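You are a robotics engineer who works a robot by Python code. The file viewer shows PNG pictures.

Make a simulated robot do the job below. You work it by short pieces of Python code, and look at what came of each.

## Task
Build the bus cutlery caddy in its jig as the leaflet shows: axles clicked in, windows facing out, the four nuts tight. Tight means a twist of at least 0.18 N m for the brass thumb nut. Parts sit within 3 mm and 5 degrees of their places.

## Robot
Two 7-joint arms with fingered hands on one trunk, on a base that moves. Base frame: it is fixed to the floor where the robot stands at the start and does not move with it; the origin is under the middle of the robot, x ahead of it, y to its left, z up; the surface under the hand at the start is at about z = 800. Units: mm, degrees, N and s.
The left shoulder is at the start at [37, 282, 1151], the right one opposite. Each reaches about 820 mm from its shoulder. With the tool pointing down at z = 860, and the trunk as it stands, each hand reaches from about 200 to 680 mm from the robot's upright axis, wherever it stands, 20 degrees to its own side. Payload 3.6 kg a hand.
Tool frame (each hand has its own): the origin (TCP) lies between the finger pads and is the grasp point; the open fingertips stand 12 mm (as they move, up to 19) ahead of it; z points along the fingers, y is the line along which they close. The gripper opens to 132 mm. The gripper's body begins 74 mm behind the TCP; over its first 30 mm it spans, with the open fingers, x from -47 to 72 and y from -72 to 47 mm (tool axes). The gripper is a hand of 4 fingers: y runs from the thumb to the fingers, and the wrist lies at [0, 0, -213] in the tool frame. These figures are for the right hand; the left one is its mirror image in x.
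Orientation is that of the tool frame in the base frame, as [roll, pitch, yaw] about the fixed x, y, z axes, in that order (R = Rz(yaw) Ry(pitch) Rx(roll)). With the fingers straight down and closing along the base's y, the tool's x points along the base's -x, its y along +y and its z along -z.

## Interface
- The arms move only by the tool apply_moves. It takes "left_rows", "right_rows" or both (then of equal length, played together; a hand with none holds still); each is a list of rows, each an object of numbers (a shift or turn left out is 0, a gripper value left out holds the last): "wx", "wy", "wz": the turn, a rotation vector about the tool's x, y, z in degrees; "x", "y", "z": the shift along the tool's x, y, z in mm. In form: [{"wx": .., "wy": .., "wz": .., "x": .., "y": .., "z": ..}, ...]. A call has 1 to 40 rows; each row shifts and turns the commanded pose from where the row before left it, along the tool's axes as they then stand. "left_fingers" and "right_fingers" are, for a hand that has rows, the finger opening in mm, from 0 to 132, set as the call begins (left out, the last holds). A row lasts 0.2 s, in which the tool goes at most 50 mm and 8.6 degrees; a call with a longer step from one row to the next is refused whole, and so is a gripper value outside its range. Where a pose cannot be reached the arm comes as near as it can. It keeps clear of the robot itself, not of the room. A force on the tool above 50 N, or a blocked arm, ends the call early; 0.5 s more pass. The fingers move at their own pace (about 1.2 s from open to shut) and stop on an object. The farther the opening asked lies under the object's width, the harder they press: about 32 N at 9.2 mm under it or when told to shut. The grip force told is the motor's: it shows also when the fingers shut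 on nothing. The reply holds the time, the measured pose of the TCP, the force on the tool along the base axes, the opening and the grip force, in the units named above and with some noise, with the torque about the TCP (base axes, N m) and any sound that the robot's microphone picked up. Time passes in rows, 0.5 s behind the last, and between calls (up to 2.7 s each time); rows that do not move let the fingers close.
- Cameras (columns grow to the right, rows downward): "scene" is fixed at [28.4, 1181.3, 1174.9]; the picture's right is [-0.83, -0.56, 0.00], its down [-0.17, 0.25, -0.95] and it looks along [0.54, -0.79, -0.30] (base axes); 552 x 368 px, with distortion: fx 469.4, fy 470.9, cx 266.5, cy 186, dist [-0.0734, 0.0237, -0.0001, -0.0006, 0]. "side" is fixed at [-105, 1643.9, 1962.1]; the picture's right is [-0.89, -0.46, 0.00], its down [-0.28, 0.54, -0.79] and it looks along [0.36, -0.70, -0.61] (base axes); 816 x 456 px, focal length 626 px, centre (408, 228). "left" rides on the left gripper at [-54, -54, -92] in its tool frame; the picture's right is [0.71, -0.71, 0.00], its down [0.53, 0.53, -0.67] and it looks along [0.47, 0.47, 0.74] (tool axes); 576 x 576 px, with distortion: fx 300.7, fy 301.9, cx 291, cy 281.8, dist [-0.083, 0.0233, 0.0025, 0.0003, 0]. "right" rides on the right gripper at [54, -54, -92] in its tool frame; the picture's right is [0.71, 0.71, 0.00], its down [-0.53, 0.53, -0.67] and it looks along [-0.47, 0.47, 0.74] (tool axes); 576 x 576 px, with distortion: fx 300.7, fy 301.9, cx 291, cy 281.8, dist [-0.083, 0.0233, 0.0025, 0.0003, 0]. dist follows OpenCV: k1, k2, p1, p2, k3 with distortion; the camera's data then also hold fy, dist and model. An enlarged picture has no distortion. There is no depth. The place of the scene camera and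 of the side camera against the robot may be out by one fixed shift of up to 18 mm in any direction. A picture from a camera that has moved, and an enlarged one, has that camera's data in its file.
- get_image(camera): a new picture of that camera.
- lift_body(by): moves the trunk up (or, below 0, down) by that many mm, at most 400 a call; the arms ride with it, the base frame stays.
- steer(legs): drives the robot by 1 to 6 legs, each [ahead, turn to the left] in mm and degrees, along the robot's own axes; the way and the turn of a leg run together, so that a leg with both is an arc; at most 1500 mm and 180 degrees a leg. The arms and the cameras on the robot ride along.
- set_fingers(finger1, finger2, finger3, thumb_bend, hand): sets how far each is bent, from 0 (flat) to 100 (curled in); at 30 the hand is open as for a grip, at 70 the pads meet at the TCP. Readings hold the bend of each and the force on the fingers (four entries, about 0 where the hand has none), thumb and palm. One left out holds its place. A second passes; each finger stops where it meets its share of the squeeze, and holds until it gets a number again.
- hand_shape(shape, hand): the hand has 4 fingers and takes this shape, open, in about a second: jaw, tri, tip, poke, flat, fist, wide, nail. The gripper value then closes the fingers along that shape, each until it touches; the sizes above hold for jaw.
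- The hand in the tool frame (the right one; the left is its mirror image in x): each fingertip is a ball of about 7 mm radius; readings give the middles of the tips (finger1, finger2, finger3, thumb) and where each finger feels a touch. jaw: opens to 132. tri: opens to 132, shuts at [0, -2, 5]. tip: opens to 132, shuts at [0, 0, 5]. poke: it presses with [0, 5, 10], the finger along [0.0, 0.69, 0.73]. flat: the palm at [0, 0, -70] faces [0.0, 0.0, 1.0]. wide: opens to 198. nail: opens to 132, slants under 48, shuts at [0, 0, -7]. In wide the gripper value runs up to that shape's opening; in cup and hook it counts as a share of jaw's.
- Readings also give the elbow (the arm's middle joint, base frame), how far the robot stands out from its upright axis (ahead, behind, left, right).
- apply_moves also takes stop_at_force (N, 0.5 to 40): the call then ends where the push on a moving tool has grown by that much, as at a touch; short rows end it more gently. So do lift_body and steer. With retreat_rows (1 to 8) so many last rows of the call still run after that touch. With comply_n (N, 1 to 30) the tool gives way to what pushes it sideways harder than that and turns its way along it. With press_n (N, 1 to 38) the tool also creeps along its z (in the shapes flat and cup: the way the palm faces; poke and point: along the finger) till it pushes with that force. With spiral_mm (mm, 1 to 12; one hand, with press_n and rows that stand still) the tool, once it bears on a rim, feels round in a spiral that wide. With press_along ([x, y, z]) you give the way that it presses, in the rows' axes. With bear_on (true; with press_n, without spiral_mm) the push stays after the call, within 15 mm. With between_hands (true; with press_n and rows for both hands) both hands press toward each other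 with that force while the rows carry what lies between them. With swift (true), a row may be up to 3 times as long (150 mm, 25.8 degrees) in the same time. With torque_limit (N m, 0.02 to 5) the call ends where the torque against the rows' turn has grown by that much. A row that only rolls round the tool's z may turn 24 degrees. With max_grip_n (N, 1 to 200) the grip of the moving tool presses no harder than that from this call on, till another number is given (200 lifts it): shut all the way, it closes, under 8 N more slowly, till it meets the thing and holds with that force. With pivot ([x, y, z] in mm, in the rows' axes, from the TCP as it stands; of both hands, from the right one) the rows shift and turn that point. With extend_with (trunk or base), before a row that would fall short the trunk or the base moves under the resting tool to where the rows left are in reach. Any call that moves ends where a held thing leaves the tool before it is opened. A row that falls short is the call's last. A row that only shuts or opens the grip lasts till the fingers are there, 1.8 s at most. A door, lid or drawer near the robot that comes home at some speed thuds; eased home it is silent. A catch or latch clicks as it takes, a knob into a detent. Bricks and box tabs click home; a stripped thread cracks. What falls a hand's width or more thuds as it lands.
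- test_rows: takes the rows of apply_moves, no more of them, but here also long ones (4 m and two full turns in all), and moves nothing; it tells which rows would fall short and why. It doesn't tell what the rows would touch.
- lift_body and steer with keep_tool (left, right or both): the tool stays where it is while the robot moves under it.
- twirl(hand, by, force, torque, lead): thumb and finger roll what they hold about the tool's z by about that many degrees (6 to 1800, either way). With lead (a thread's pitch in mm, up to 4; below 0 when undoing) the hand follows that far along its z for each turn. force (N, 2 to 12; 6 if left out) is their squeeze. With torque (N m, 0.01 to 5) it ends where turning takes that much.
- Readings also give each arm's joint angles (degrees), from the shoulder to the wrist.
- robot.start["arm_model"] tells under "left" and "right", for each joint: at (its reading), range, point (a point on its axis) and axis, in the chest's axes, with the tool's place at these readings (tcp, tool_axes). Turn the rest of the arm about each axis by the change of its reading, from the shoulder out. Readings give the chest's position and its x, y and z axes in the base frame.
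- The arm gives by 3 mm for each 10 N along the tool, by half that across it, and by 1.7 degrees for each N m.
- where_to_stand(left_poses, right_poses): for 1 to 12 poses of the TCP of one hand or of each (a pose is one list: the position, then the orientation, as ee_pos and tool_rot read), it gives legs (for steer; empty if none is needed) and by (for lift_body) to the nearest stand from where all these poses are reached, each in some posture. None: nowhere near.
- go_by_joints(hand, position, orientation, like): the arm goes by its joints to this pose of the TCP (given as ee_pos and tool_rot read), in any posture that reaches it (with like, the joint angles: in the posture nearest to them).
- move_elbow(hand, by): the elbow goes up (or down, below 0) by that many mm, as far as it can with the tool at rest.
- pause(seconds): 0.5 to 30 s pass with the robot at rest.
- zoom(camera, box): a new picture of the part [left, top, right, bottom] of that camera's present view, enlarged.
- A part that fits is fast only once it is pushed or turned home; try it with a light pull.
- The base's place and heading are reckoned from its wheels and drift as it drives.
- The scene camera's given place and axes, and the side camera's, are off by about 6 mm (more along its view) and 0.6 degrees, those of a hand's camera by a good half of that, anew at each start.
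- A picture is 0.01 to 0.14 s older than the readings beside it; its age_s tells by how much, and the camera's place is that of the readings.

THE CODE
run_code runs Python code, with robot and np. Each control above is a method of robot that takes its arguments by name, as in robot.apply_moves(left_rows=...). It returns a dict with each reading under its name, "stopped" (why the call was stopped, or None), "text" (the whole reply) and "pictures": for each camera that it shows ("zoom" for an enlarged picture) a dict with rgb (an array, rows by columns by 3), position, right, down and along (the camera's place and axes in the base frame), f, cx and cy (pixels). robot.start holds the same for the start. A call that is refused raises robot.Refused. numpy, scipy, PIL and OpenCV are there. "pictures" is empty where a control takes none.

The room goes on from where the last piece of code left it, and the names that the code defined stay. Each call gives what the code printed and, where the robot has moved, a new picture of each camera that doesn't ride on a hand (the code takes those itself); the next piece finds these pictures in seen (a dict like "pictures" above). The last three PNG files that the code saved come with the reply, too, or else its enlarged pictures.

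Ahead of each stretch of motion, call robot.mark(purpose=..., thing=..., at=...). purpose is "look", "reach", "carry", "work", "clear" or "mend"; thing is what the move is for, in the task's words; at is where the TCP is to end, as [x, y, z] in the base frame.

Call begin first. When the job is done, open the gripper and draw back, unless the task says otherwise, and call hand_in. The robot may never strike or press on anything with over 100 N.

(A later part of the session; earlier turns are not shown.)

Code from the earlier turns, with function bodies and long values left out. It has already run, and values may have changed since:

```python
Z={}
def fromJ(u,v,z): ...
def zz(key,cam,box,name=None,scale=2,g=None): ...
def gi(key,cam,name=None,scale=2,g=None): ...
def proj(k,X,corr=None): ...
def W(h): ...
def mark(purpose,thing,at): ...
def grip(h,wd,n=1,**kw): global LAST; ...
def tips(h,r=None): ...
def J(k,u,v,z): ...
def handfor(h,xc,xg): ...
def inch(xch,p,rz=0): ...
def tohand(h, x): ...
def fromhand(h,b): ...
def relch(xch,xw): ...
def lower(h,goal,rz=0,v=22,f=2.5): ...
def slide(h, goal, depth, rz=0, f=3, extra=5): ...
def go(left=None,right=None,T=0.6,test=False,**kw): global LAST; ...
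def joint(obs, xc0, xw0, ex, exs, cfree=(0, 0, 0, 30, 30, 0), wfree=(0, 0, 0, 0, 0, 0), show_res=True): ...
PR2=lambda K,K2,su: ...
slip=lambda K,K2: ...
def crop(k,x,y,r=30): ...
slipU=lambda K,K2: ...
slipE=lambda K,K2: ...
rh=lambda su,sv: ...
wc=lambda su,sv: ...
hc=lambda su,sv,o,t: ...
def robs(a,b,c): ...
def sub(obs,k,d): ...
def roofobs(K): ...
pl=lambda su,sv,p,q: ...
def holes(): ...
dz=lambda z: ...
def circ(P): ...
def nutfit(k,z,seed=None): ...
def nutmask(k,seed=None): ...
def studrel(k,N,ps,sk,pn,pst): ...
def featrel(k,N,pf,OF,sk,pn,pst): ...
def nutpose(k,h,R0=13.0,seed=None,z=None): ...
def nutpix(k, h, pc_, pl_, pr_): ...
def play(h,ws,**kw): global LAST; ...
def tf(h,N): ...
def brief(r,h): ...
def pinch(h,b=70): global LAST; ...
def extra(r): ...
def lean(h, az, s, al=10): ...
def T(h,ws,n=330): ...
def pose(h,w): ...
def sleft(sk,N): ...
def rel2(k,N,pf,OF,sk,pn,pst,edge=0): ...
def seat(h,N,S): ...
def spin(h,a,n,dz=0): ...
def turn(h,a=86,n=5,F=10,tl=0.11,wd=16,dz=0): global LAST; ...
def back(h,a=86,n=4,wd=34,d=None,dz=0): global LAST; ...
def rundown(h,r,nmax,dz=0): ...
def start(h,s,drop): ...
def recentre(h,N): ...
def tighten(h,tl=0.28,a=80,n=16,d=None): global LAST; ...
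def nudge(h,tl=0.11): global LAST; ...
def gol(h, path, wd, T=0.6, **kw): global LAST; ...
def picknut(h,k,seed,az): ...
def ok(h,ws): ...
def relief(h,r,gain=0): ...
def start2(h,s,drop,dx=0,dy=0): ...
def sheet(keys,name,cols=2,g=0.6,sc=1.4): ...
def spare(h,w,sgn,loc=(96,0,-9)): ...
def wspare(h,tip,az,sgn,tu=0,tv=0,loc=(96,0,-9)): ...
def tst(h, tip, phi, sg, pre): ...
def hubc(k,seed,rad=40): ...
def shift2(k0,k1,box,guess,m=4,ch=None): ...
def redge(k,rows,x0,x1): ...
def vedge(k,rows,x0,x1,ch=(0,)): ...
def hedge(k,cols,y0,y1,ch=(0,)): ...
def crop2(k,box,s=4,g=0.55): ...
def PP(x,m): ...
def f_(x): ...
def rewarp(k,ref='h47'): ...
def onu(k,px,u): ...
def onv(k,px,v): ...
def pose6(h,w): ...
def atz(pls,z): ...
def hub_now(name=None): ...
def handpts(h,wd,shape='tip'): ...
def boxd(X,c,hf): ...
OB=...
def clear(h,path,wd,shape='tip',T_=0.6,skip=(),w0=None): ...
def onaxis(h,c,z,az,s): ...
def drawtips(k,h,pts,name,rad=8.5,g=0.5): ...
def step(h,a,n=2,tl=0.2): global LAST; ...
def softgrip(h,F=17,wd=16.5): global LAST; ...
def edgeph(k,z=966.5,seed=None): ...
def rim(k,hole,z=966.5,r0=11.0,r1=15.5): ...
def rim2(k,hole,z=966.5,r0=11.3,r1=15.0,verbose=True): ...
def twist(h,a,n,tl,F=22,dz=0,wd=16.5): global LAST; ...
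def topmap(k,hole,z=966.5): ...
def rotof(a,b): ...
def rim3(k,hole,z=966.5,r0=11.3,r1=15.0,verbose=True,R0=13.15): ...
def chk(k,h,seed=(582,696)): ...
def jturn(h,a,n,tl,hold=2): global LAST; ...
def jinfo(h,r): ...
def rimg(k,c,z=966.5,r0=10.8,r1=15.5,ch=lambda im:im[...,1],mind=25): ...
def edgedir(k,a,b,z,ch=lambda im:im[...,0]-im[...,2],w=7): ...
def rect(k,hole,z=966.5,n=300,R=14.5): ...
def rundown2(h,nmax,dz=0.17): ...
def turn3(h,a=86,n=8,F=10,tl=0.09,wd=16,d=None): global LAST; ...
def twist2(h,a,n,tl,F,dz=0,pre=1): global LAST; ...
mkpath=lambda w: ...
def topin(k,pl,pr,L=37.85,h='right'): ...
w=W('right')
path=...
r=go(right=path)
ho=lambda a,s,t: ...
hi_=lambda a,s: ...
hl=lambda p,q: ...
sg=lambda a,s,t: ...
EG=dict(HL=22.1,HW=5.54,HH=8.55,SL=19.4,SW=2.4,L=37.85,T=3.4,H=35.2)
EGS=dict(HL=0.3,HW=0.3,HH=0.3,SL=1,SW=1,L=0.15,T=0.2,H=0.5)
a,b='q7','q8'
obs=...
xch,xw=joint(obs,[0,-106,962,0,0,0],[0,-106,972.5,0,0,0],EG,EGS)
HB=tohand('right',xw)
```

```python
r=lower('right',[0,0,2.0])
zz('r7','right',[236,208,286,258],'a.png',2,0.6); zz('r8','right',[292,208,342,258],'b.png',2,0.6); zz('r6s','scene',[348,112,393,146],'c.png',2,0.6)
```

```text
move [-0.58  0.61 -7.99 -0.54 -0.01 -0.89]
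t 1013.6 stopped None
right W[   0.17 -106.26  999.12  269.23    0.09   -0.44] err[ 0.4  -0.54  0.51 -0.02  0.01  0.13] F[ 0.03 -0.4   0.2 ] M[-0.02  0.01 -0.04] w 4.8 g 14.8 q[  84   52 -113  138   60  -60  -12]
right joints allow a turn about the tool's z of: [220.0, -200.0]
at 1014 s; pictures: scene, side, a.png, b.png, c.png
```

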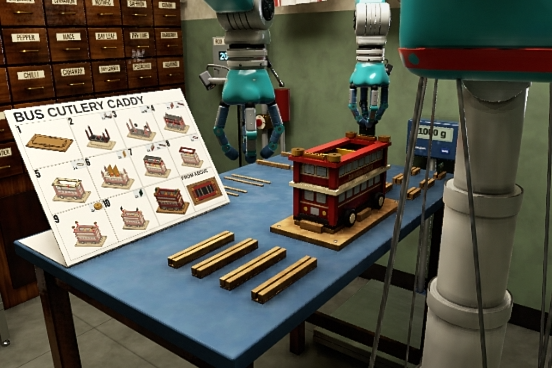

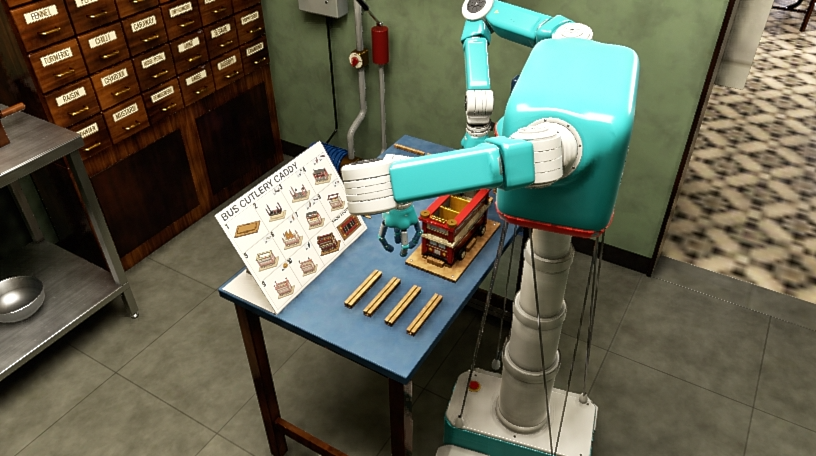

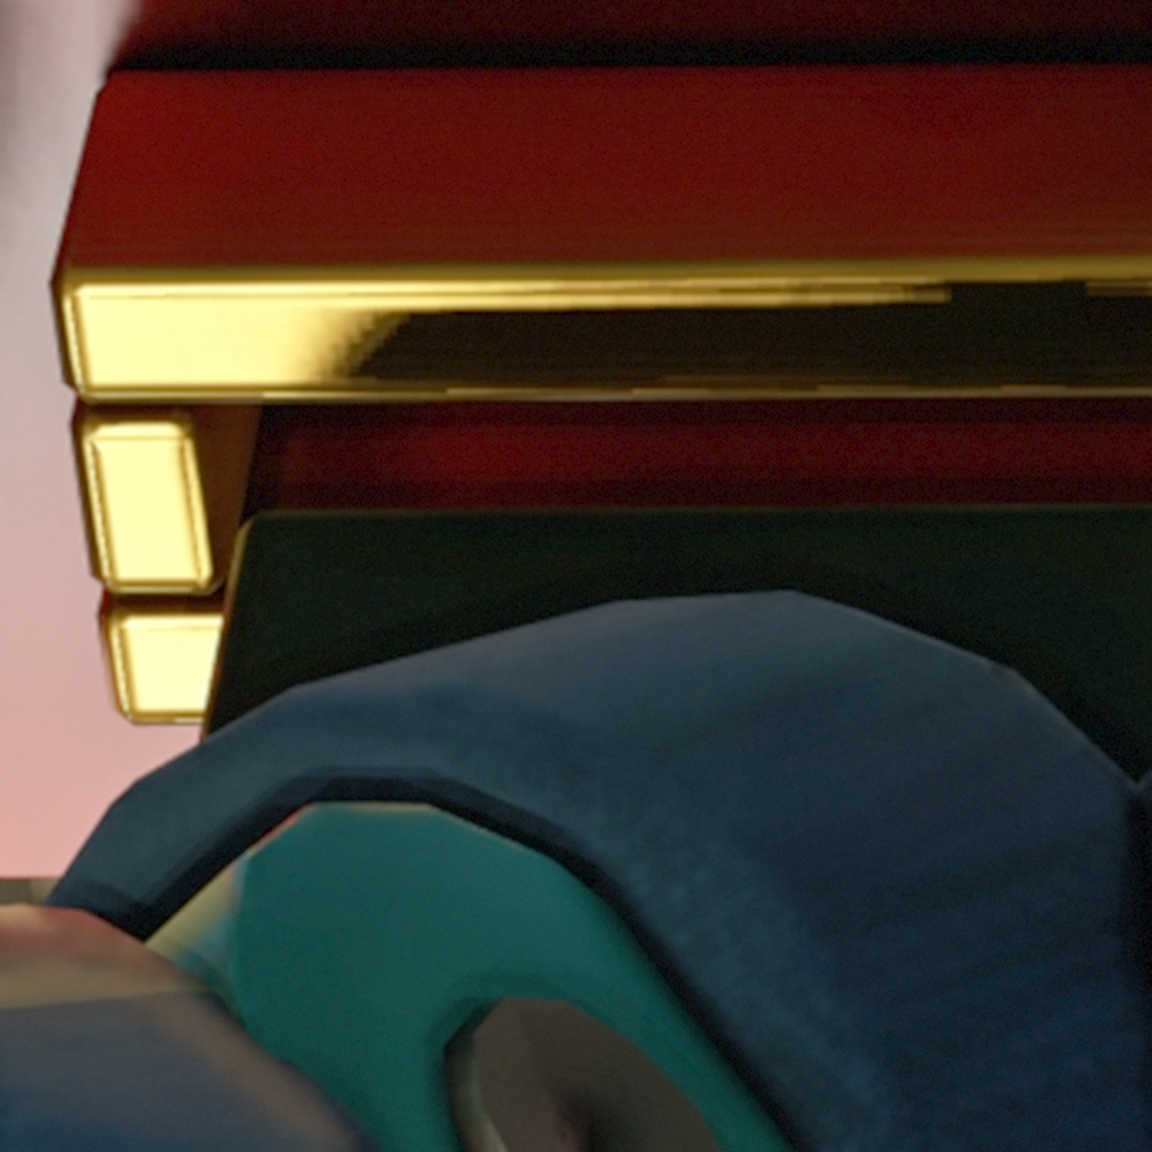

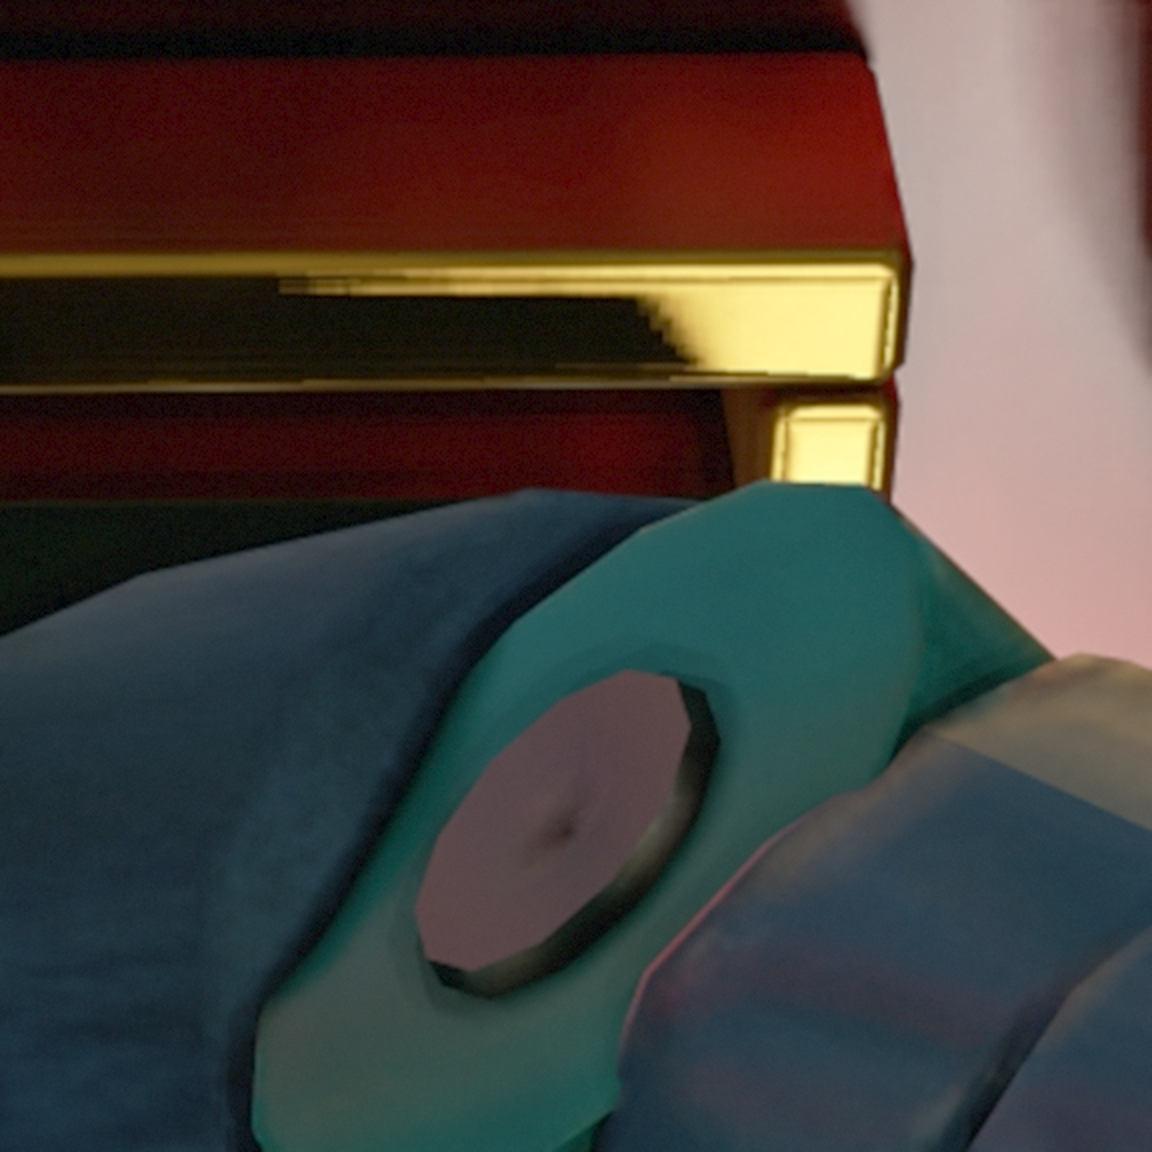

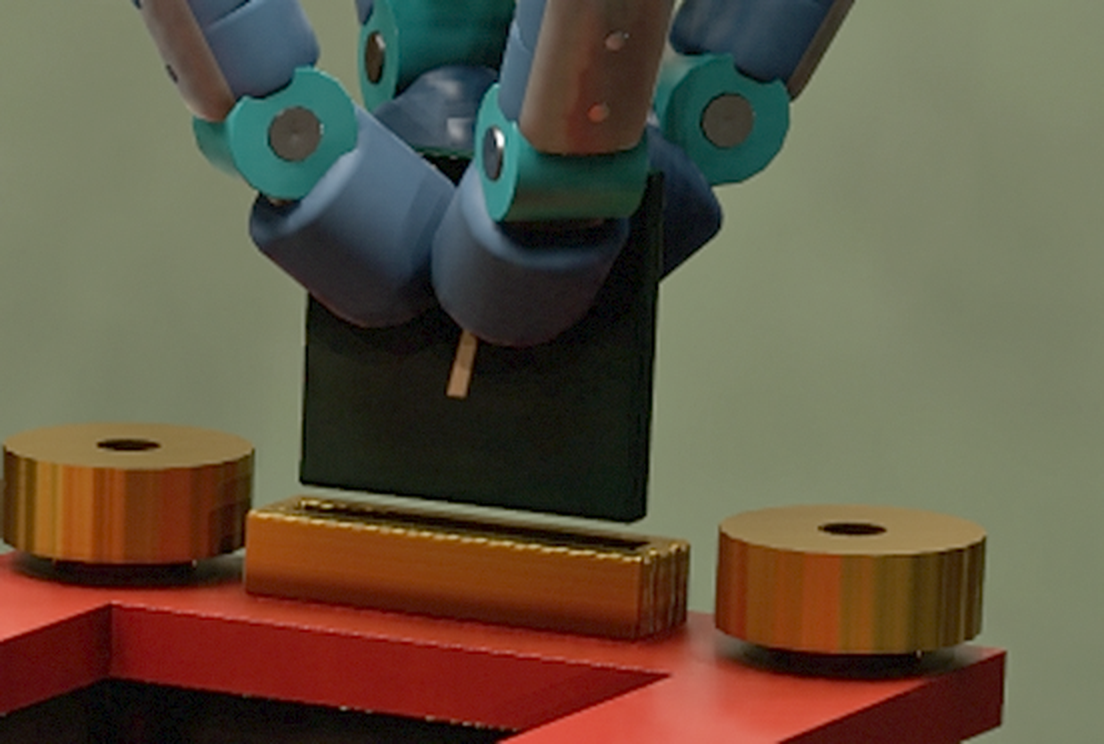

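```python
EG=dict(HL=22.36,HW=5.64,HH=8.6,SL=19.69,SW=2.53,L=37.7,T=3.45,H=35.3); EGS={k:0.05 for k in EG}
a,b='r7','r8'; xp=fromhand('right',HB)
HS=[('c','r6s',(247,512),ho(1,1,1)),('c','r6s',(641,560),ho(-1,1,1)),('c','r6s',(691,544),ho(-1,-1,1)),('c','r6s',(244,594),ho(1,1,0)),('c','r6s',(638,639),ho(-1,1,0)),('c','r6s',(687,622),ho(-1,-1,0))]
obs=[('c',a,(52,273),ho(1,-1,1)),('c',b,(914,257),ho(-1,-1,1)),('c',a,(103,72),ho(1,-1,0)),('c',b,(868,52),ho(-1,-1,0)),
 ('c',a,(600,403),hl(hi_(1,-1),hi_(-1,-1))),('c',b,(400,392),hl(hi_(1,-1),hi_(-1,-1))),('c',a,(208,510),hl(hi_(1,-1),hi_(1,1))),('c',b,(770,460),hl(hi_(-1,-1),hi_(-1,1))),('c',a,(117,725),ho(1,1,1)),
 ('w',a,(243,510),sg(1,-1,0)),('w',a,(201,735),hl(sg(1,-1,0),sg(1,-1,1))),('w',a,(1100,503),hl(sg(1,-1,0),sg(-1,-1,0))),('w',b,(400,498),hl(sg(1,-1,0),sg(-1,-1,0))),
 ('w','r6s',(300,485),sg(1,1,0)),('w','r6s',(631,523),sg(-1,1,0)),('w','r6s',(647,517),sg(-1,-1,0)),('w','r6s',(306,300),hl(sg(1,1,0),sg(1,1,1))),('w','r6s',(664,172),sg(-1,-1,1))]+HS
xch,xw=joint(obs,xch,xp,EG,EGS,wfree=(2,2,2,4,4,4)); print(xp.round(2))
xch[3:5]=0; HB=tohand('right',xw); d=relch(xch,xw)
if np.hypot(d[0],d[1])<1.2:
    r=slide('right',[0,0,min(d[2]-0.5,1.5)],8.6,f=2.5,extra=3); tips('right',r)
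    zz('r9s','scene',[348,112,393,146],'c.png',2,0.6); zz('r9','right',[220,150,356,286],'a.png',2,0.6)
```

```text
chassis [   0.57 -105.7   963.47    0.01   -0.01   -0.58] part [   0.21 -105.61  966.25   -0.21    0.01   -0.56] {'HL': np.float64(22.35), 'HW': np.float64(5.63), 'HH': np.float64(8.55), 'SL': np.float64(19.74), 'SW': np.float64(2.47), 'L': np.float64(37.69), 'T': np.float64(3.45), 'H': np.float64(35.31)} off [-0.84 -0.28 -1.39]
rel [-0.36  0.09  2.78 -0.21  0.02  0.01] sd [0.04 0.11 0.17 0.22 0.11 0.1 ]
[[0, 2], [-2, 0], [0, -1], [3, 1], [-1], [0], [0], [1], [0, 1], [1, 0], [1], [0], [0], [-1, -1], [1, 0], [0, 0], [0], [0, 1], [0, 0], [0, -1], [0, -3], [0, -1], [-1, 3], [0, 1]]
[   0.24 -105.45  966.08   -0.13    0.01   -0.55]
move [ 0.36 -0.21 -1.28 -0.01 -0.01 -0.21]
t 1015.9 stopped stopped in row 9 (right hand): the force on the tool changed by as much as was asked; the commanded pose now lies on the row's line, as far along as the tool got
right W[   0.27 -105.35  986.62  269.22   -0.03   -0.95] err[-0.26  1.12  1.88  0.01 -0.11 -0.31] F[0.77 0.45 2.2 ] M[0.01 0.02 0.  ] w 5.0 g 14.8 q[  82   51 -114  137   58  -59  -12]
right joints allow a turn about the tool's z of: [220.0, -200.0]
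stopped in row 9 (right hand): the force on the tool changed by as much as was asked; the commanded pose now lies on the row's line, as far along as the tool got
tips [[7.9, -0.1, 2.8], [0.0, 7.8, 4.7], [-7.7, 0.2, 4.2], [-0.6, -8.5, 5.0]] forces [17.5, 17.7, 17.0, 0.1, 18.0, 0.0] bend [70.0, 69.0, 70.0, 68.0] {'right_touch': [[4.5, 2.5, 6.0], [1.7, 5.3, 6.1], [-6.3, -1.4, 4.7], [-2.6, -5.1, 4.9]]}
at 1016 s; pictures: scene, side, c.png, a.png
```

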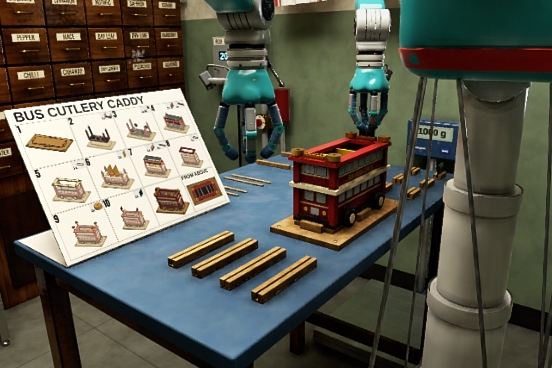

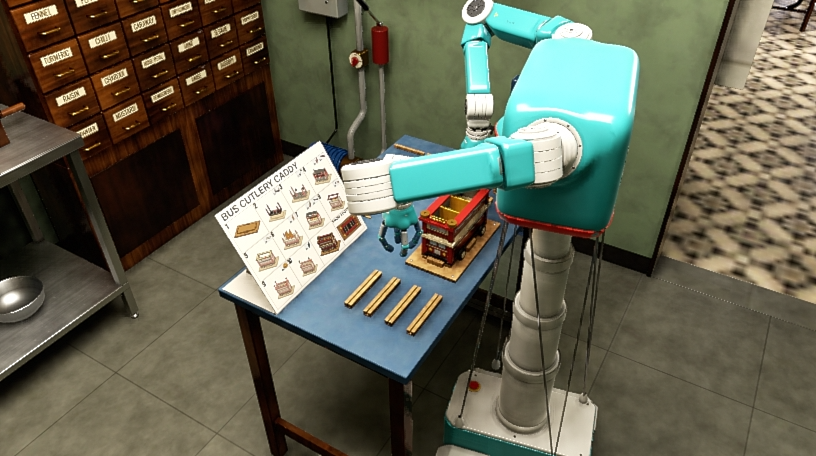

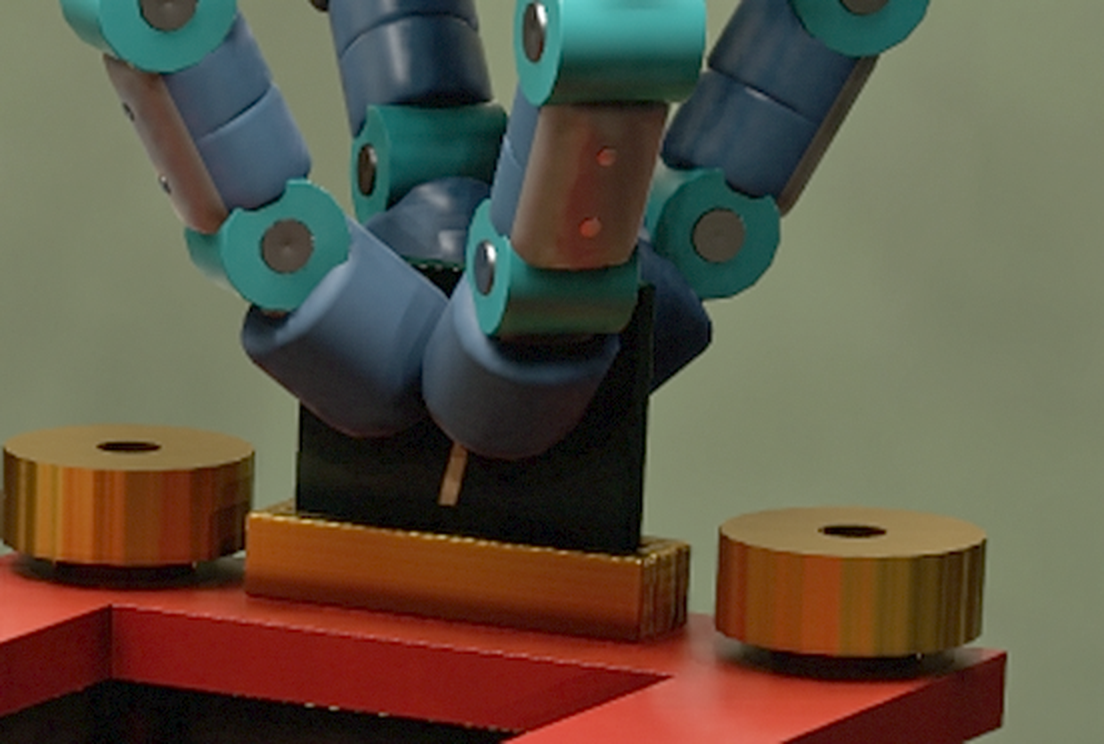

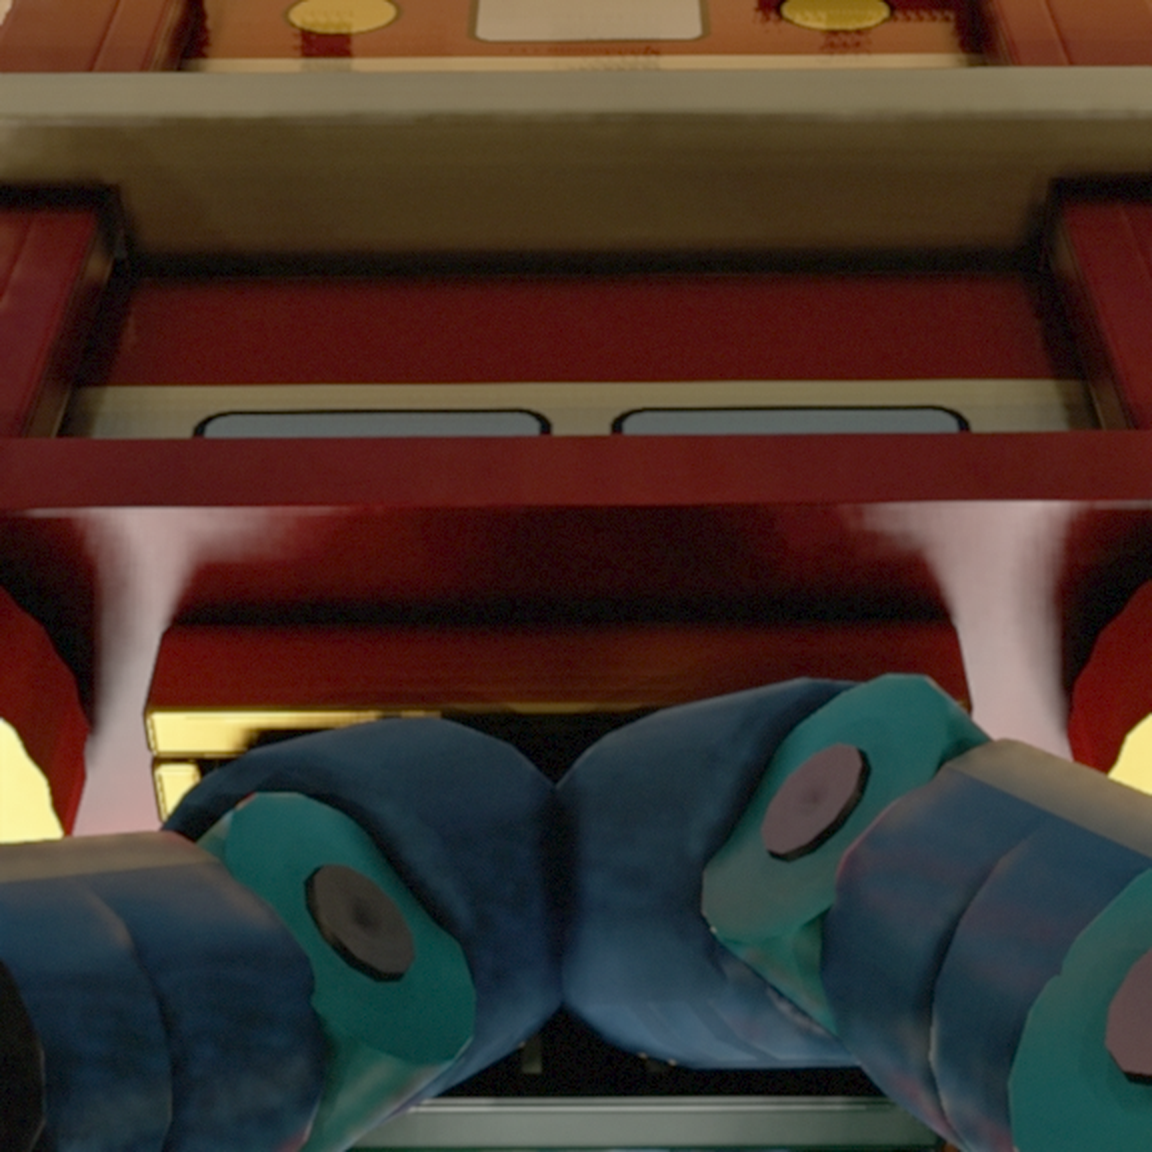

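```python
w=W('right')
p2=[((w[0],w[1],w[2]+0.2,*w[3:]),0.6),((w[0],w[1],1013,w[3],0,0),60),((30,-190,1012,288,0,0),170),((10,-340,940,328,0,0),200),((-55,-420,890,355,0,0),170),((-68.5,-429,868,360,0,0),100)]
p3=[((-68.5,-429,836.5,360),50),((-68.5,-429,860,360),70),((-35,-370,925,345),170),((35,-230,1005,312),200),((40,-110,1040,290),200),((15,50,1030,274),200),((0,106,1008,269.3,0,-0.6),100)]
print(go(right=p2,test=True)); print(ok('right',[tuple(list(p[0])+[0,0])[:6] for p in p2+p3]))
OB['signR']=([0,-105.5,971],[19,2,18]); OB['signs']=([-68.5,-429,820],[8,22,19])
clear('right',p2[1:],26,'jaw',w0=w+[0,0,20,0,0,0]); clear('right',p3[1:],5,'jaw',w0=np.array([-68.5,-429,850,360,0,0.]))
```

```text
20 rows
every row is in reach
True
True
{'signR': (6.6, 0.12)}
{'racks': (13.5, 0.0), 'signs': (-3.5, 0.0)}
at 1016 s; pictures: scene, side
```

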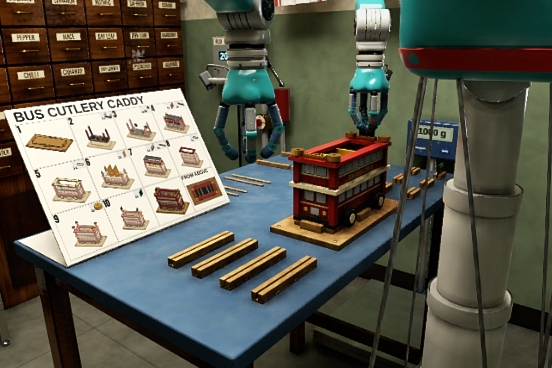

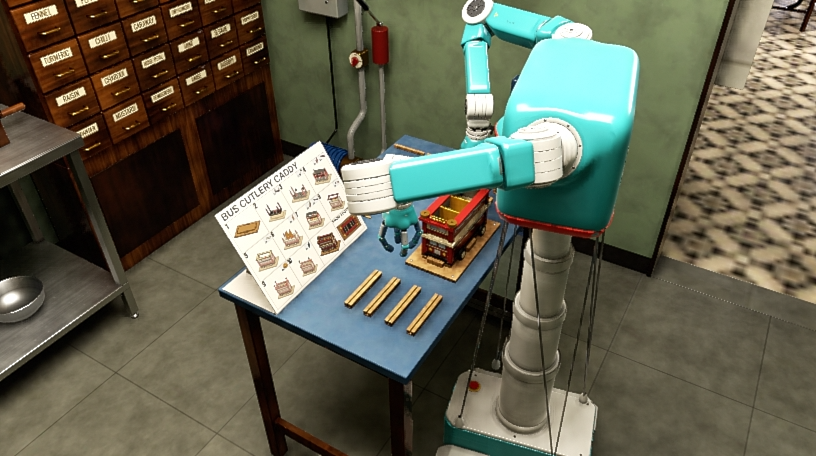

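```python
p2[1]=((w[0],w[1],1019,w[3],0,0),65); p2[2]=((30,-190,1016,288,0,0),170)
mark('reach','second green sign',(-68.5,-429,868))
r=gol('right',p2,26)
zz('t3','right',[220,150,356,286],'a.png',2,0.7); zz('t3s','scene',[348,112,393,146],'c.png',2,0.6)
```

```text
t 1021.3 stopped None
right W[ -68.44 -430.04  868.84  360.2     0.08   -0.03] err[ 0.06 -1.04  0.84  0.2   0.08 -0.03] F[ 0.02 -0.3   0.9 ] M[ 0.   -0.01  0.01] w 28.6 g 0.1 q[  44   93 -123  119   22  -24 -132]
right joints allow a turn about the tool's z of: [360.0, -60.0]
at 1021 s; pictures: scene, side, a.png, c.png
```

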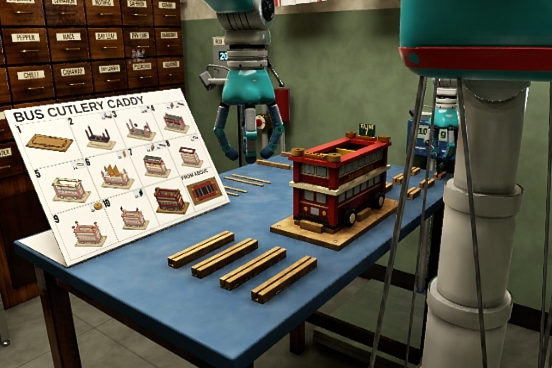

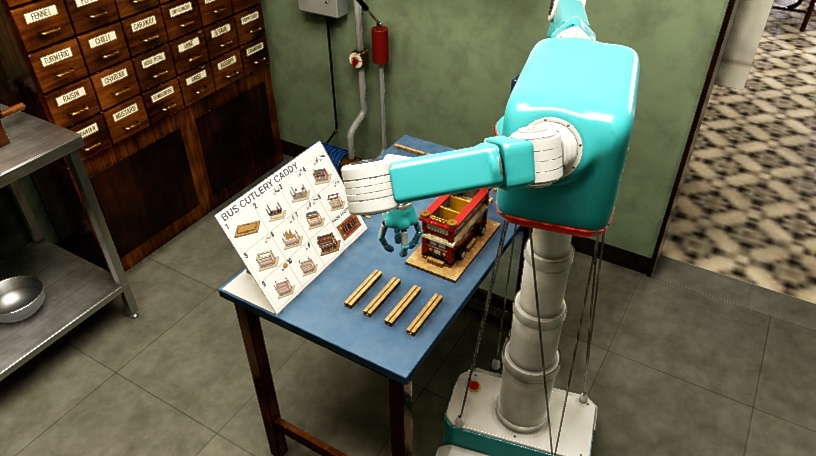

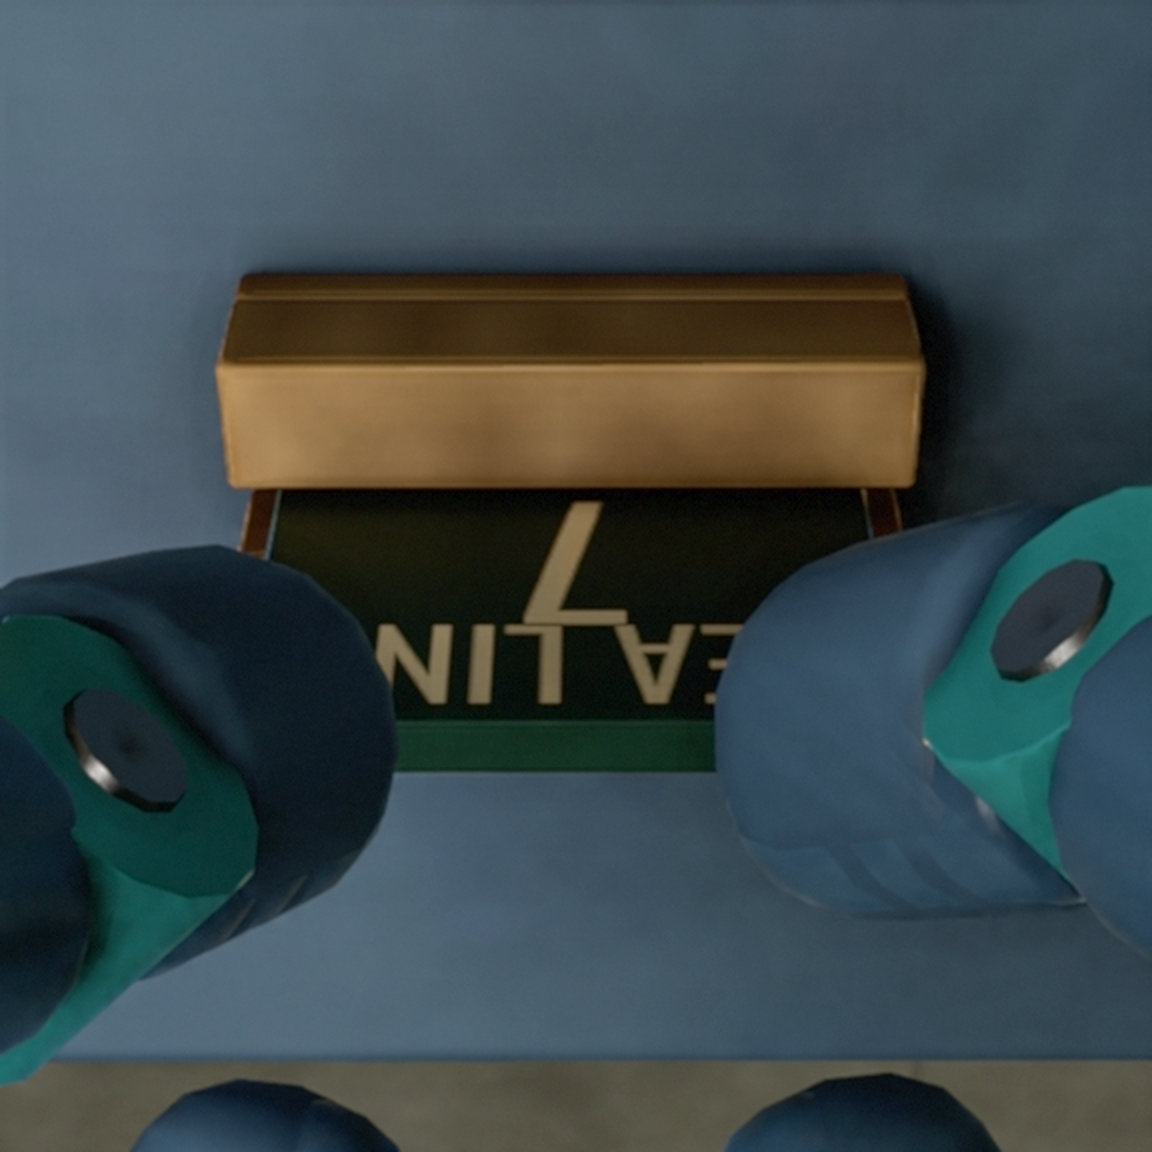

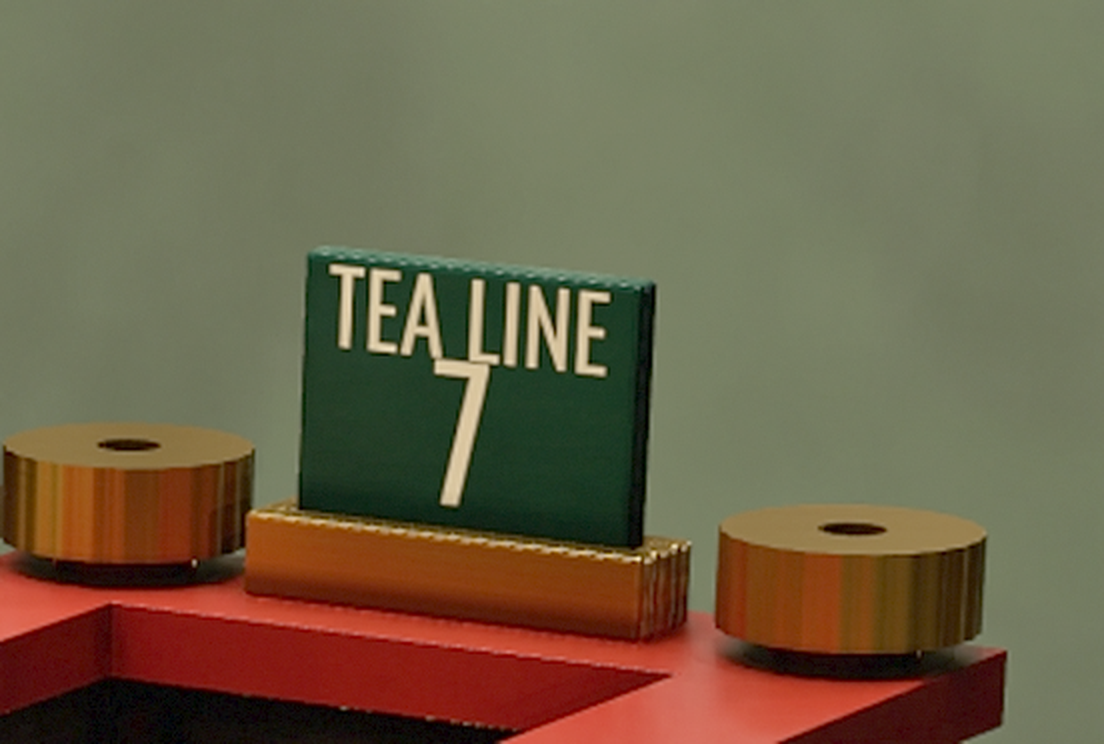

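```python
k='t3'
b=[J(k,241,274,799.5),J(k,904,274,799.5)]; print('base',np.round(b,2),np.linalg.norm(b[0]-b[1]))
sc=43.7/np.linalg.norm(b[0]-b[1]); cz=Z[k]['position'][2]; zb=cz-(cz-799.5)*sc; print('table',zb)
zb=(zb+799.5)/2; b=[J(k,241,274,zb),J(k,904,274,zb)]; u0=(b[0][0]+b[1][0])/2; uc=u0-10.73
zt=zb+39.0
tn=J(k,556,720,zt); tf_=J(k,556,772,zt); print('slot centre',uc,'top',tn.round(2),tf_.round(2))
lo=[onu(k,(277,492),uc+1.7),onu(k,(866,492),uc+1.7)]; print('low',np.round(lo,2))
wp=((tn[0]+tf_[0])/2,(lo[0][1]+lo[1][1])/2,zt-1.5,360+np.degrees(np.arctan2(-(b[0][0]-b[1][0]),b[0][1]-b[1][1])),0,0); print(np.round(wp,2))
if abs(wp[0]+68.5)<5 and abs(wp[1]+429)<5 and abs(wp[3]-360)<3:
    mark('reach','second green sign',wp[:3])
    r=go(right=[(wp,45)],T=0.4)
    zz('t4','right',[220,170,356,306],'a.png',2,0.7)
    r=grip('right',0,n=2,max_grip_n=15)
    zz('t5','right',[220,170,356,306],'b.png',2,0.7)
```

```text
base [[ -58.53 -408.6   799.5 ]
 [ -58.56 -452.45  799.5 ]] 43.84823782753014
table 800.0463214513453
slot centre -69.15871449542857 top [ -67.82 -429.84  838.77] [ -71.36 -429.8   838.77]
low [[ -67.46 -411.46  812.54]
 [ -67.46 -449.53  812.58]]
[ -69.59 -430.49  837.27  359.97    0.      0.  ]
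t 1022.8 stopped None
right W[ -70.22 -429.9   836.9   360.1     0.13   -0.04] err[-0.62  0.6  -0.37  0.13  0.13 -0.04] F[-0.04  0.6   0.9 ] M[-0.02 -0.   -0.01] w 28.6 g 0.1 q[  38   87 -120  113   18  -23 -127]
right joints allow a turn about the tool's z of: [360.0, -80.0]
t 1024.5 stopped None
right W[ -69.7  -429.98  837.39  360.06    0.12    0.01] err[-0.1   0.51  0.11  0.09  0.12  0.01] F[-1.25 -0.78  0.  ] M[-0.01  0.01  0.01] w 5.8 g 15.4 q[  39   87 -120  113   18  -23 -127]
right joints allow a turn about the tool's z of: [360.0, -80.0]
tips [[8.6, -0.3, 4.7], [-0.3, 8.3, 4.9], [-8.0, 0.4, 3.5], [-0.1, -8.4, 4.4]] forces [12.6, 15.9, 13.2, 0.1, 15.3, 0.0] bend [69.0, 70.0, 70.0, 68.0] {'right_touch': [[6.5, 2.9, 4.1], [1.8, 5.2, 4.8], [-4.5, -1.9, 4.9], [-1.7, -6.2, 5.3]]}
at 1025 s; pictures: scene, side, a.png, b.png
```

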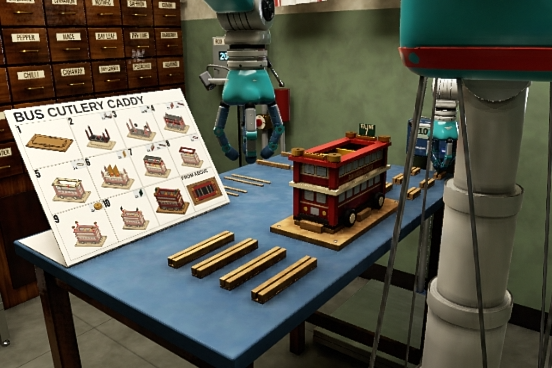

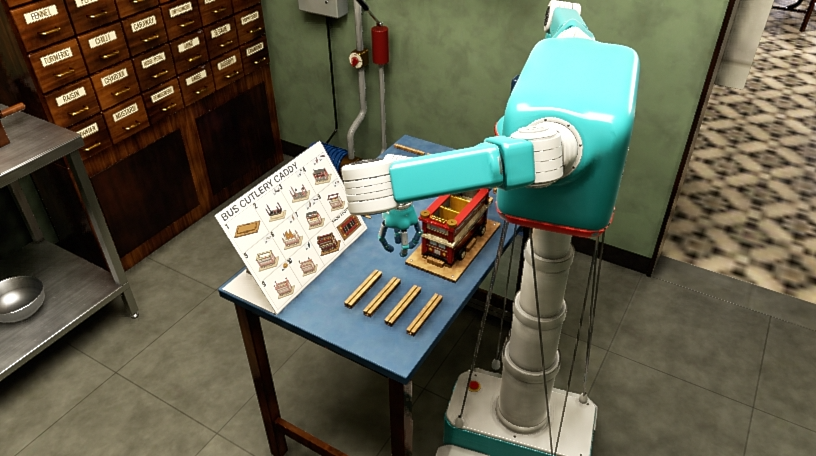

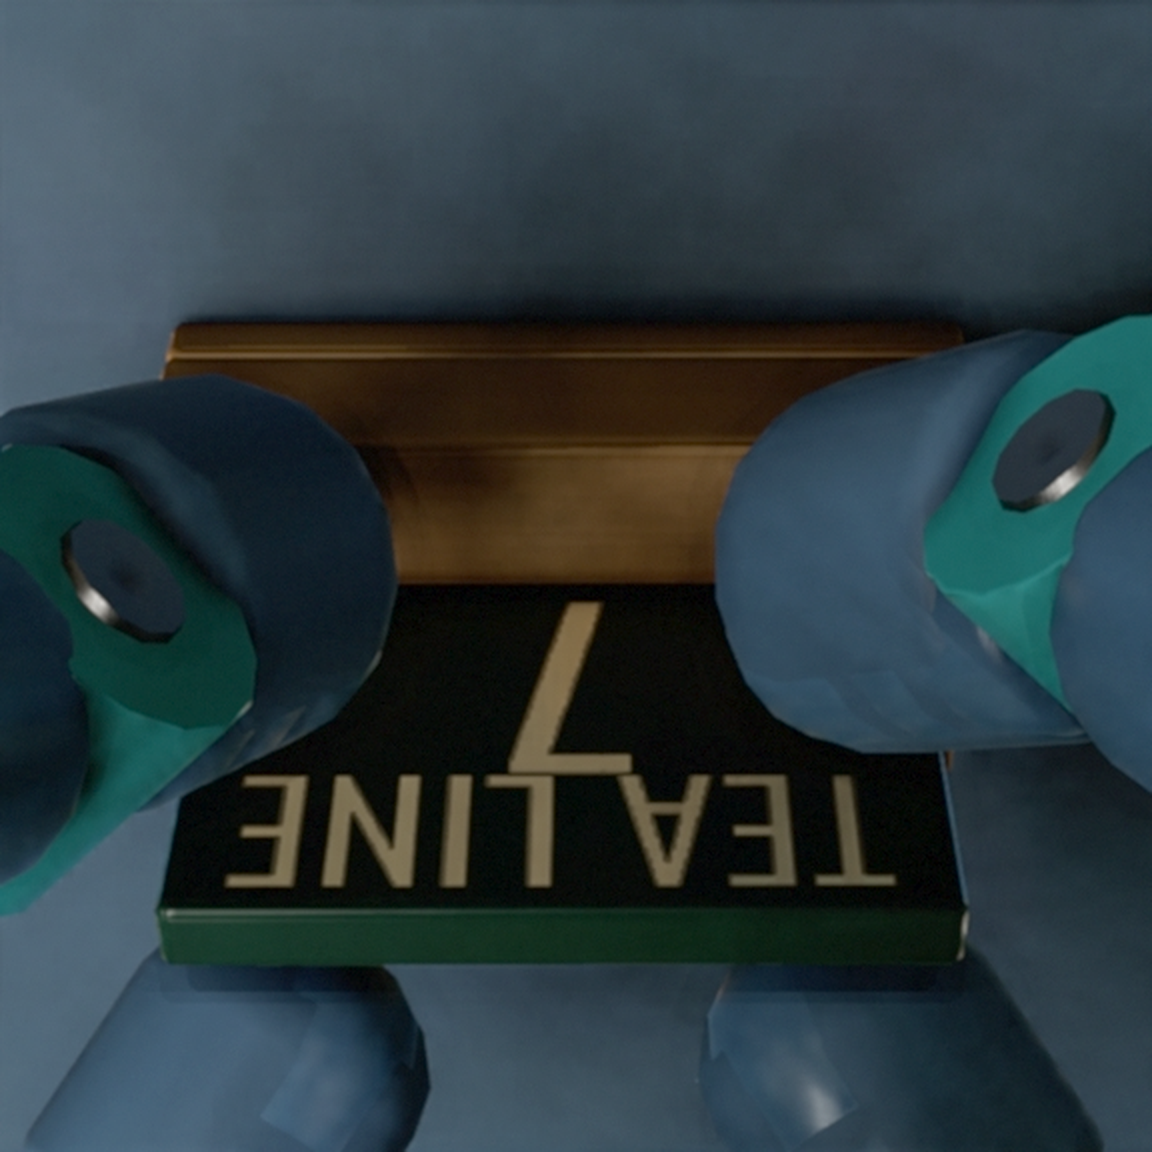

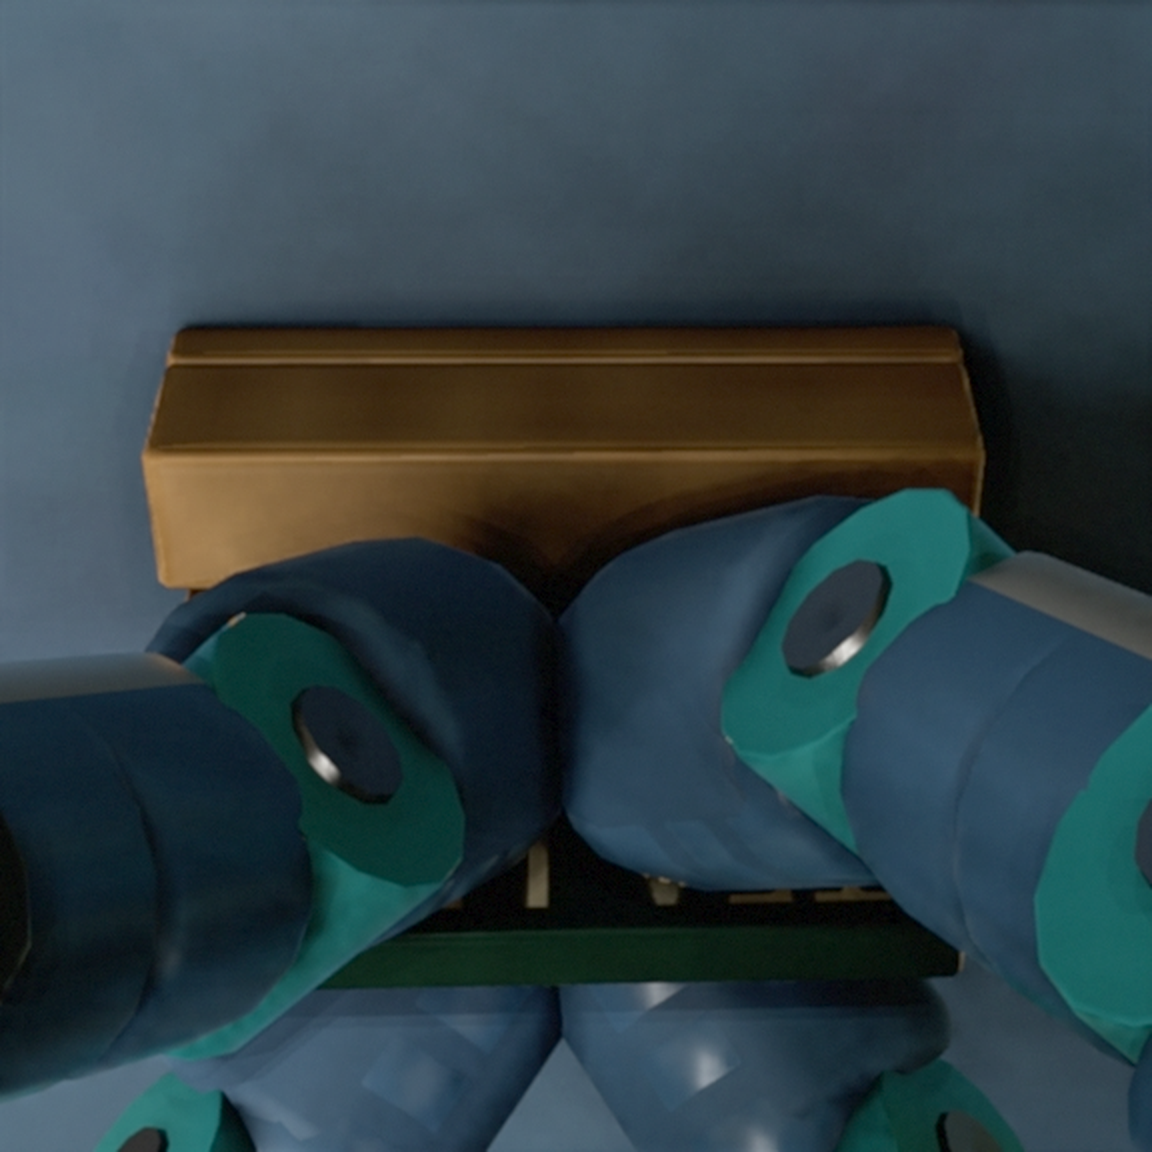

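```python
w=W('right')
p3=[((w[0],w[1],860,w[3]),70),((-35,-370,925,345),170),((35,-230,1005,312),200),((40,-110,1040,290),200),((15,50,1030,274),200),((0.5,106,1007,269.3,0,-0.4),100)]
mark('carry','second green sign to the front holder',(0,106,987))
r=go(right=p3); tips('right',r)
zz('u7','right',[236,200,286,250],'a.png',2,0.6); zz('u8','right',[292,200,342,250],'b.png',2,0.6); zz('u6s','scene',[290,127,341,165],'c.png',2,0.6); zz('u9','right',[220,220,356,356]);
```

```text
t 1029.6 stopped None
right W[   0.88  105.05 1005.49  269.28   -0.34   -0.41] err[ 0.38 -0.95 -1.51 -0.02 -0.34 -0.01] F[0.6  0.04 0.3 ] M[-0.01  0.03 -0.03] w 5.7 g 15.1 q[ 78  17 -88 106  74 -78 -17]
right joints allow a turn about the tool's z of: [210.0, -160.0]
tips [[8.6, -0.3, 4.7], [-0.4, 7.3, 4.6], [-8.0, 0.4, 3.5], [-0.1, -8.4, 4.4]] forces [14.9, 17.4, 14.6, 0.0, 15.9, 0.0] bend [70.0, 70.0, 70.0, 68.0] {'right_touch': [[5.8, 2.8, 6.0], [2.1, 5.5, 5.5], [-5.3, -2.7, 5.6], [-2.3, -5.7, 5.4]]}
at 1030 s; pictures: scene, side, a.png, b.png, c.png
```

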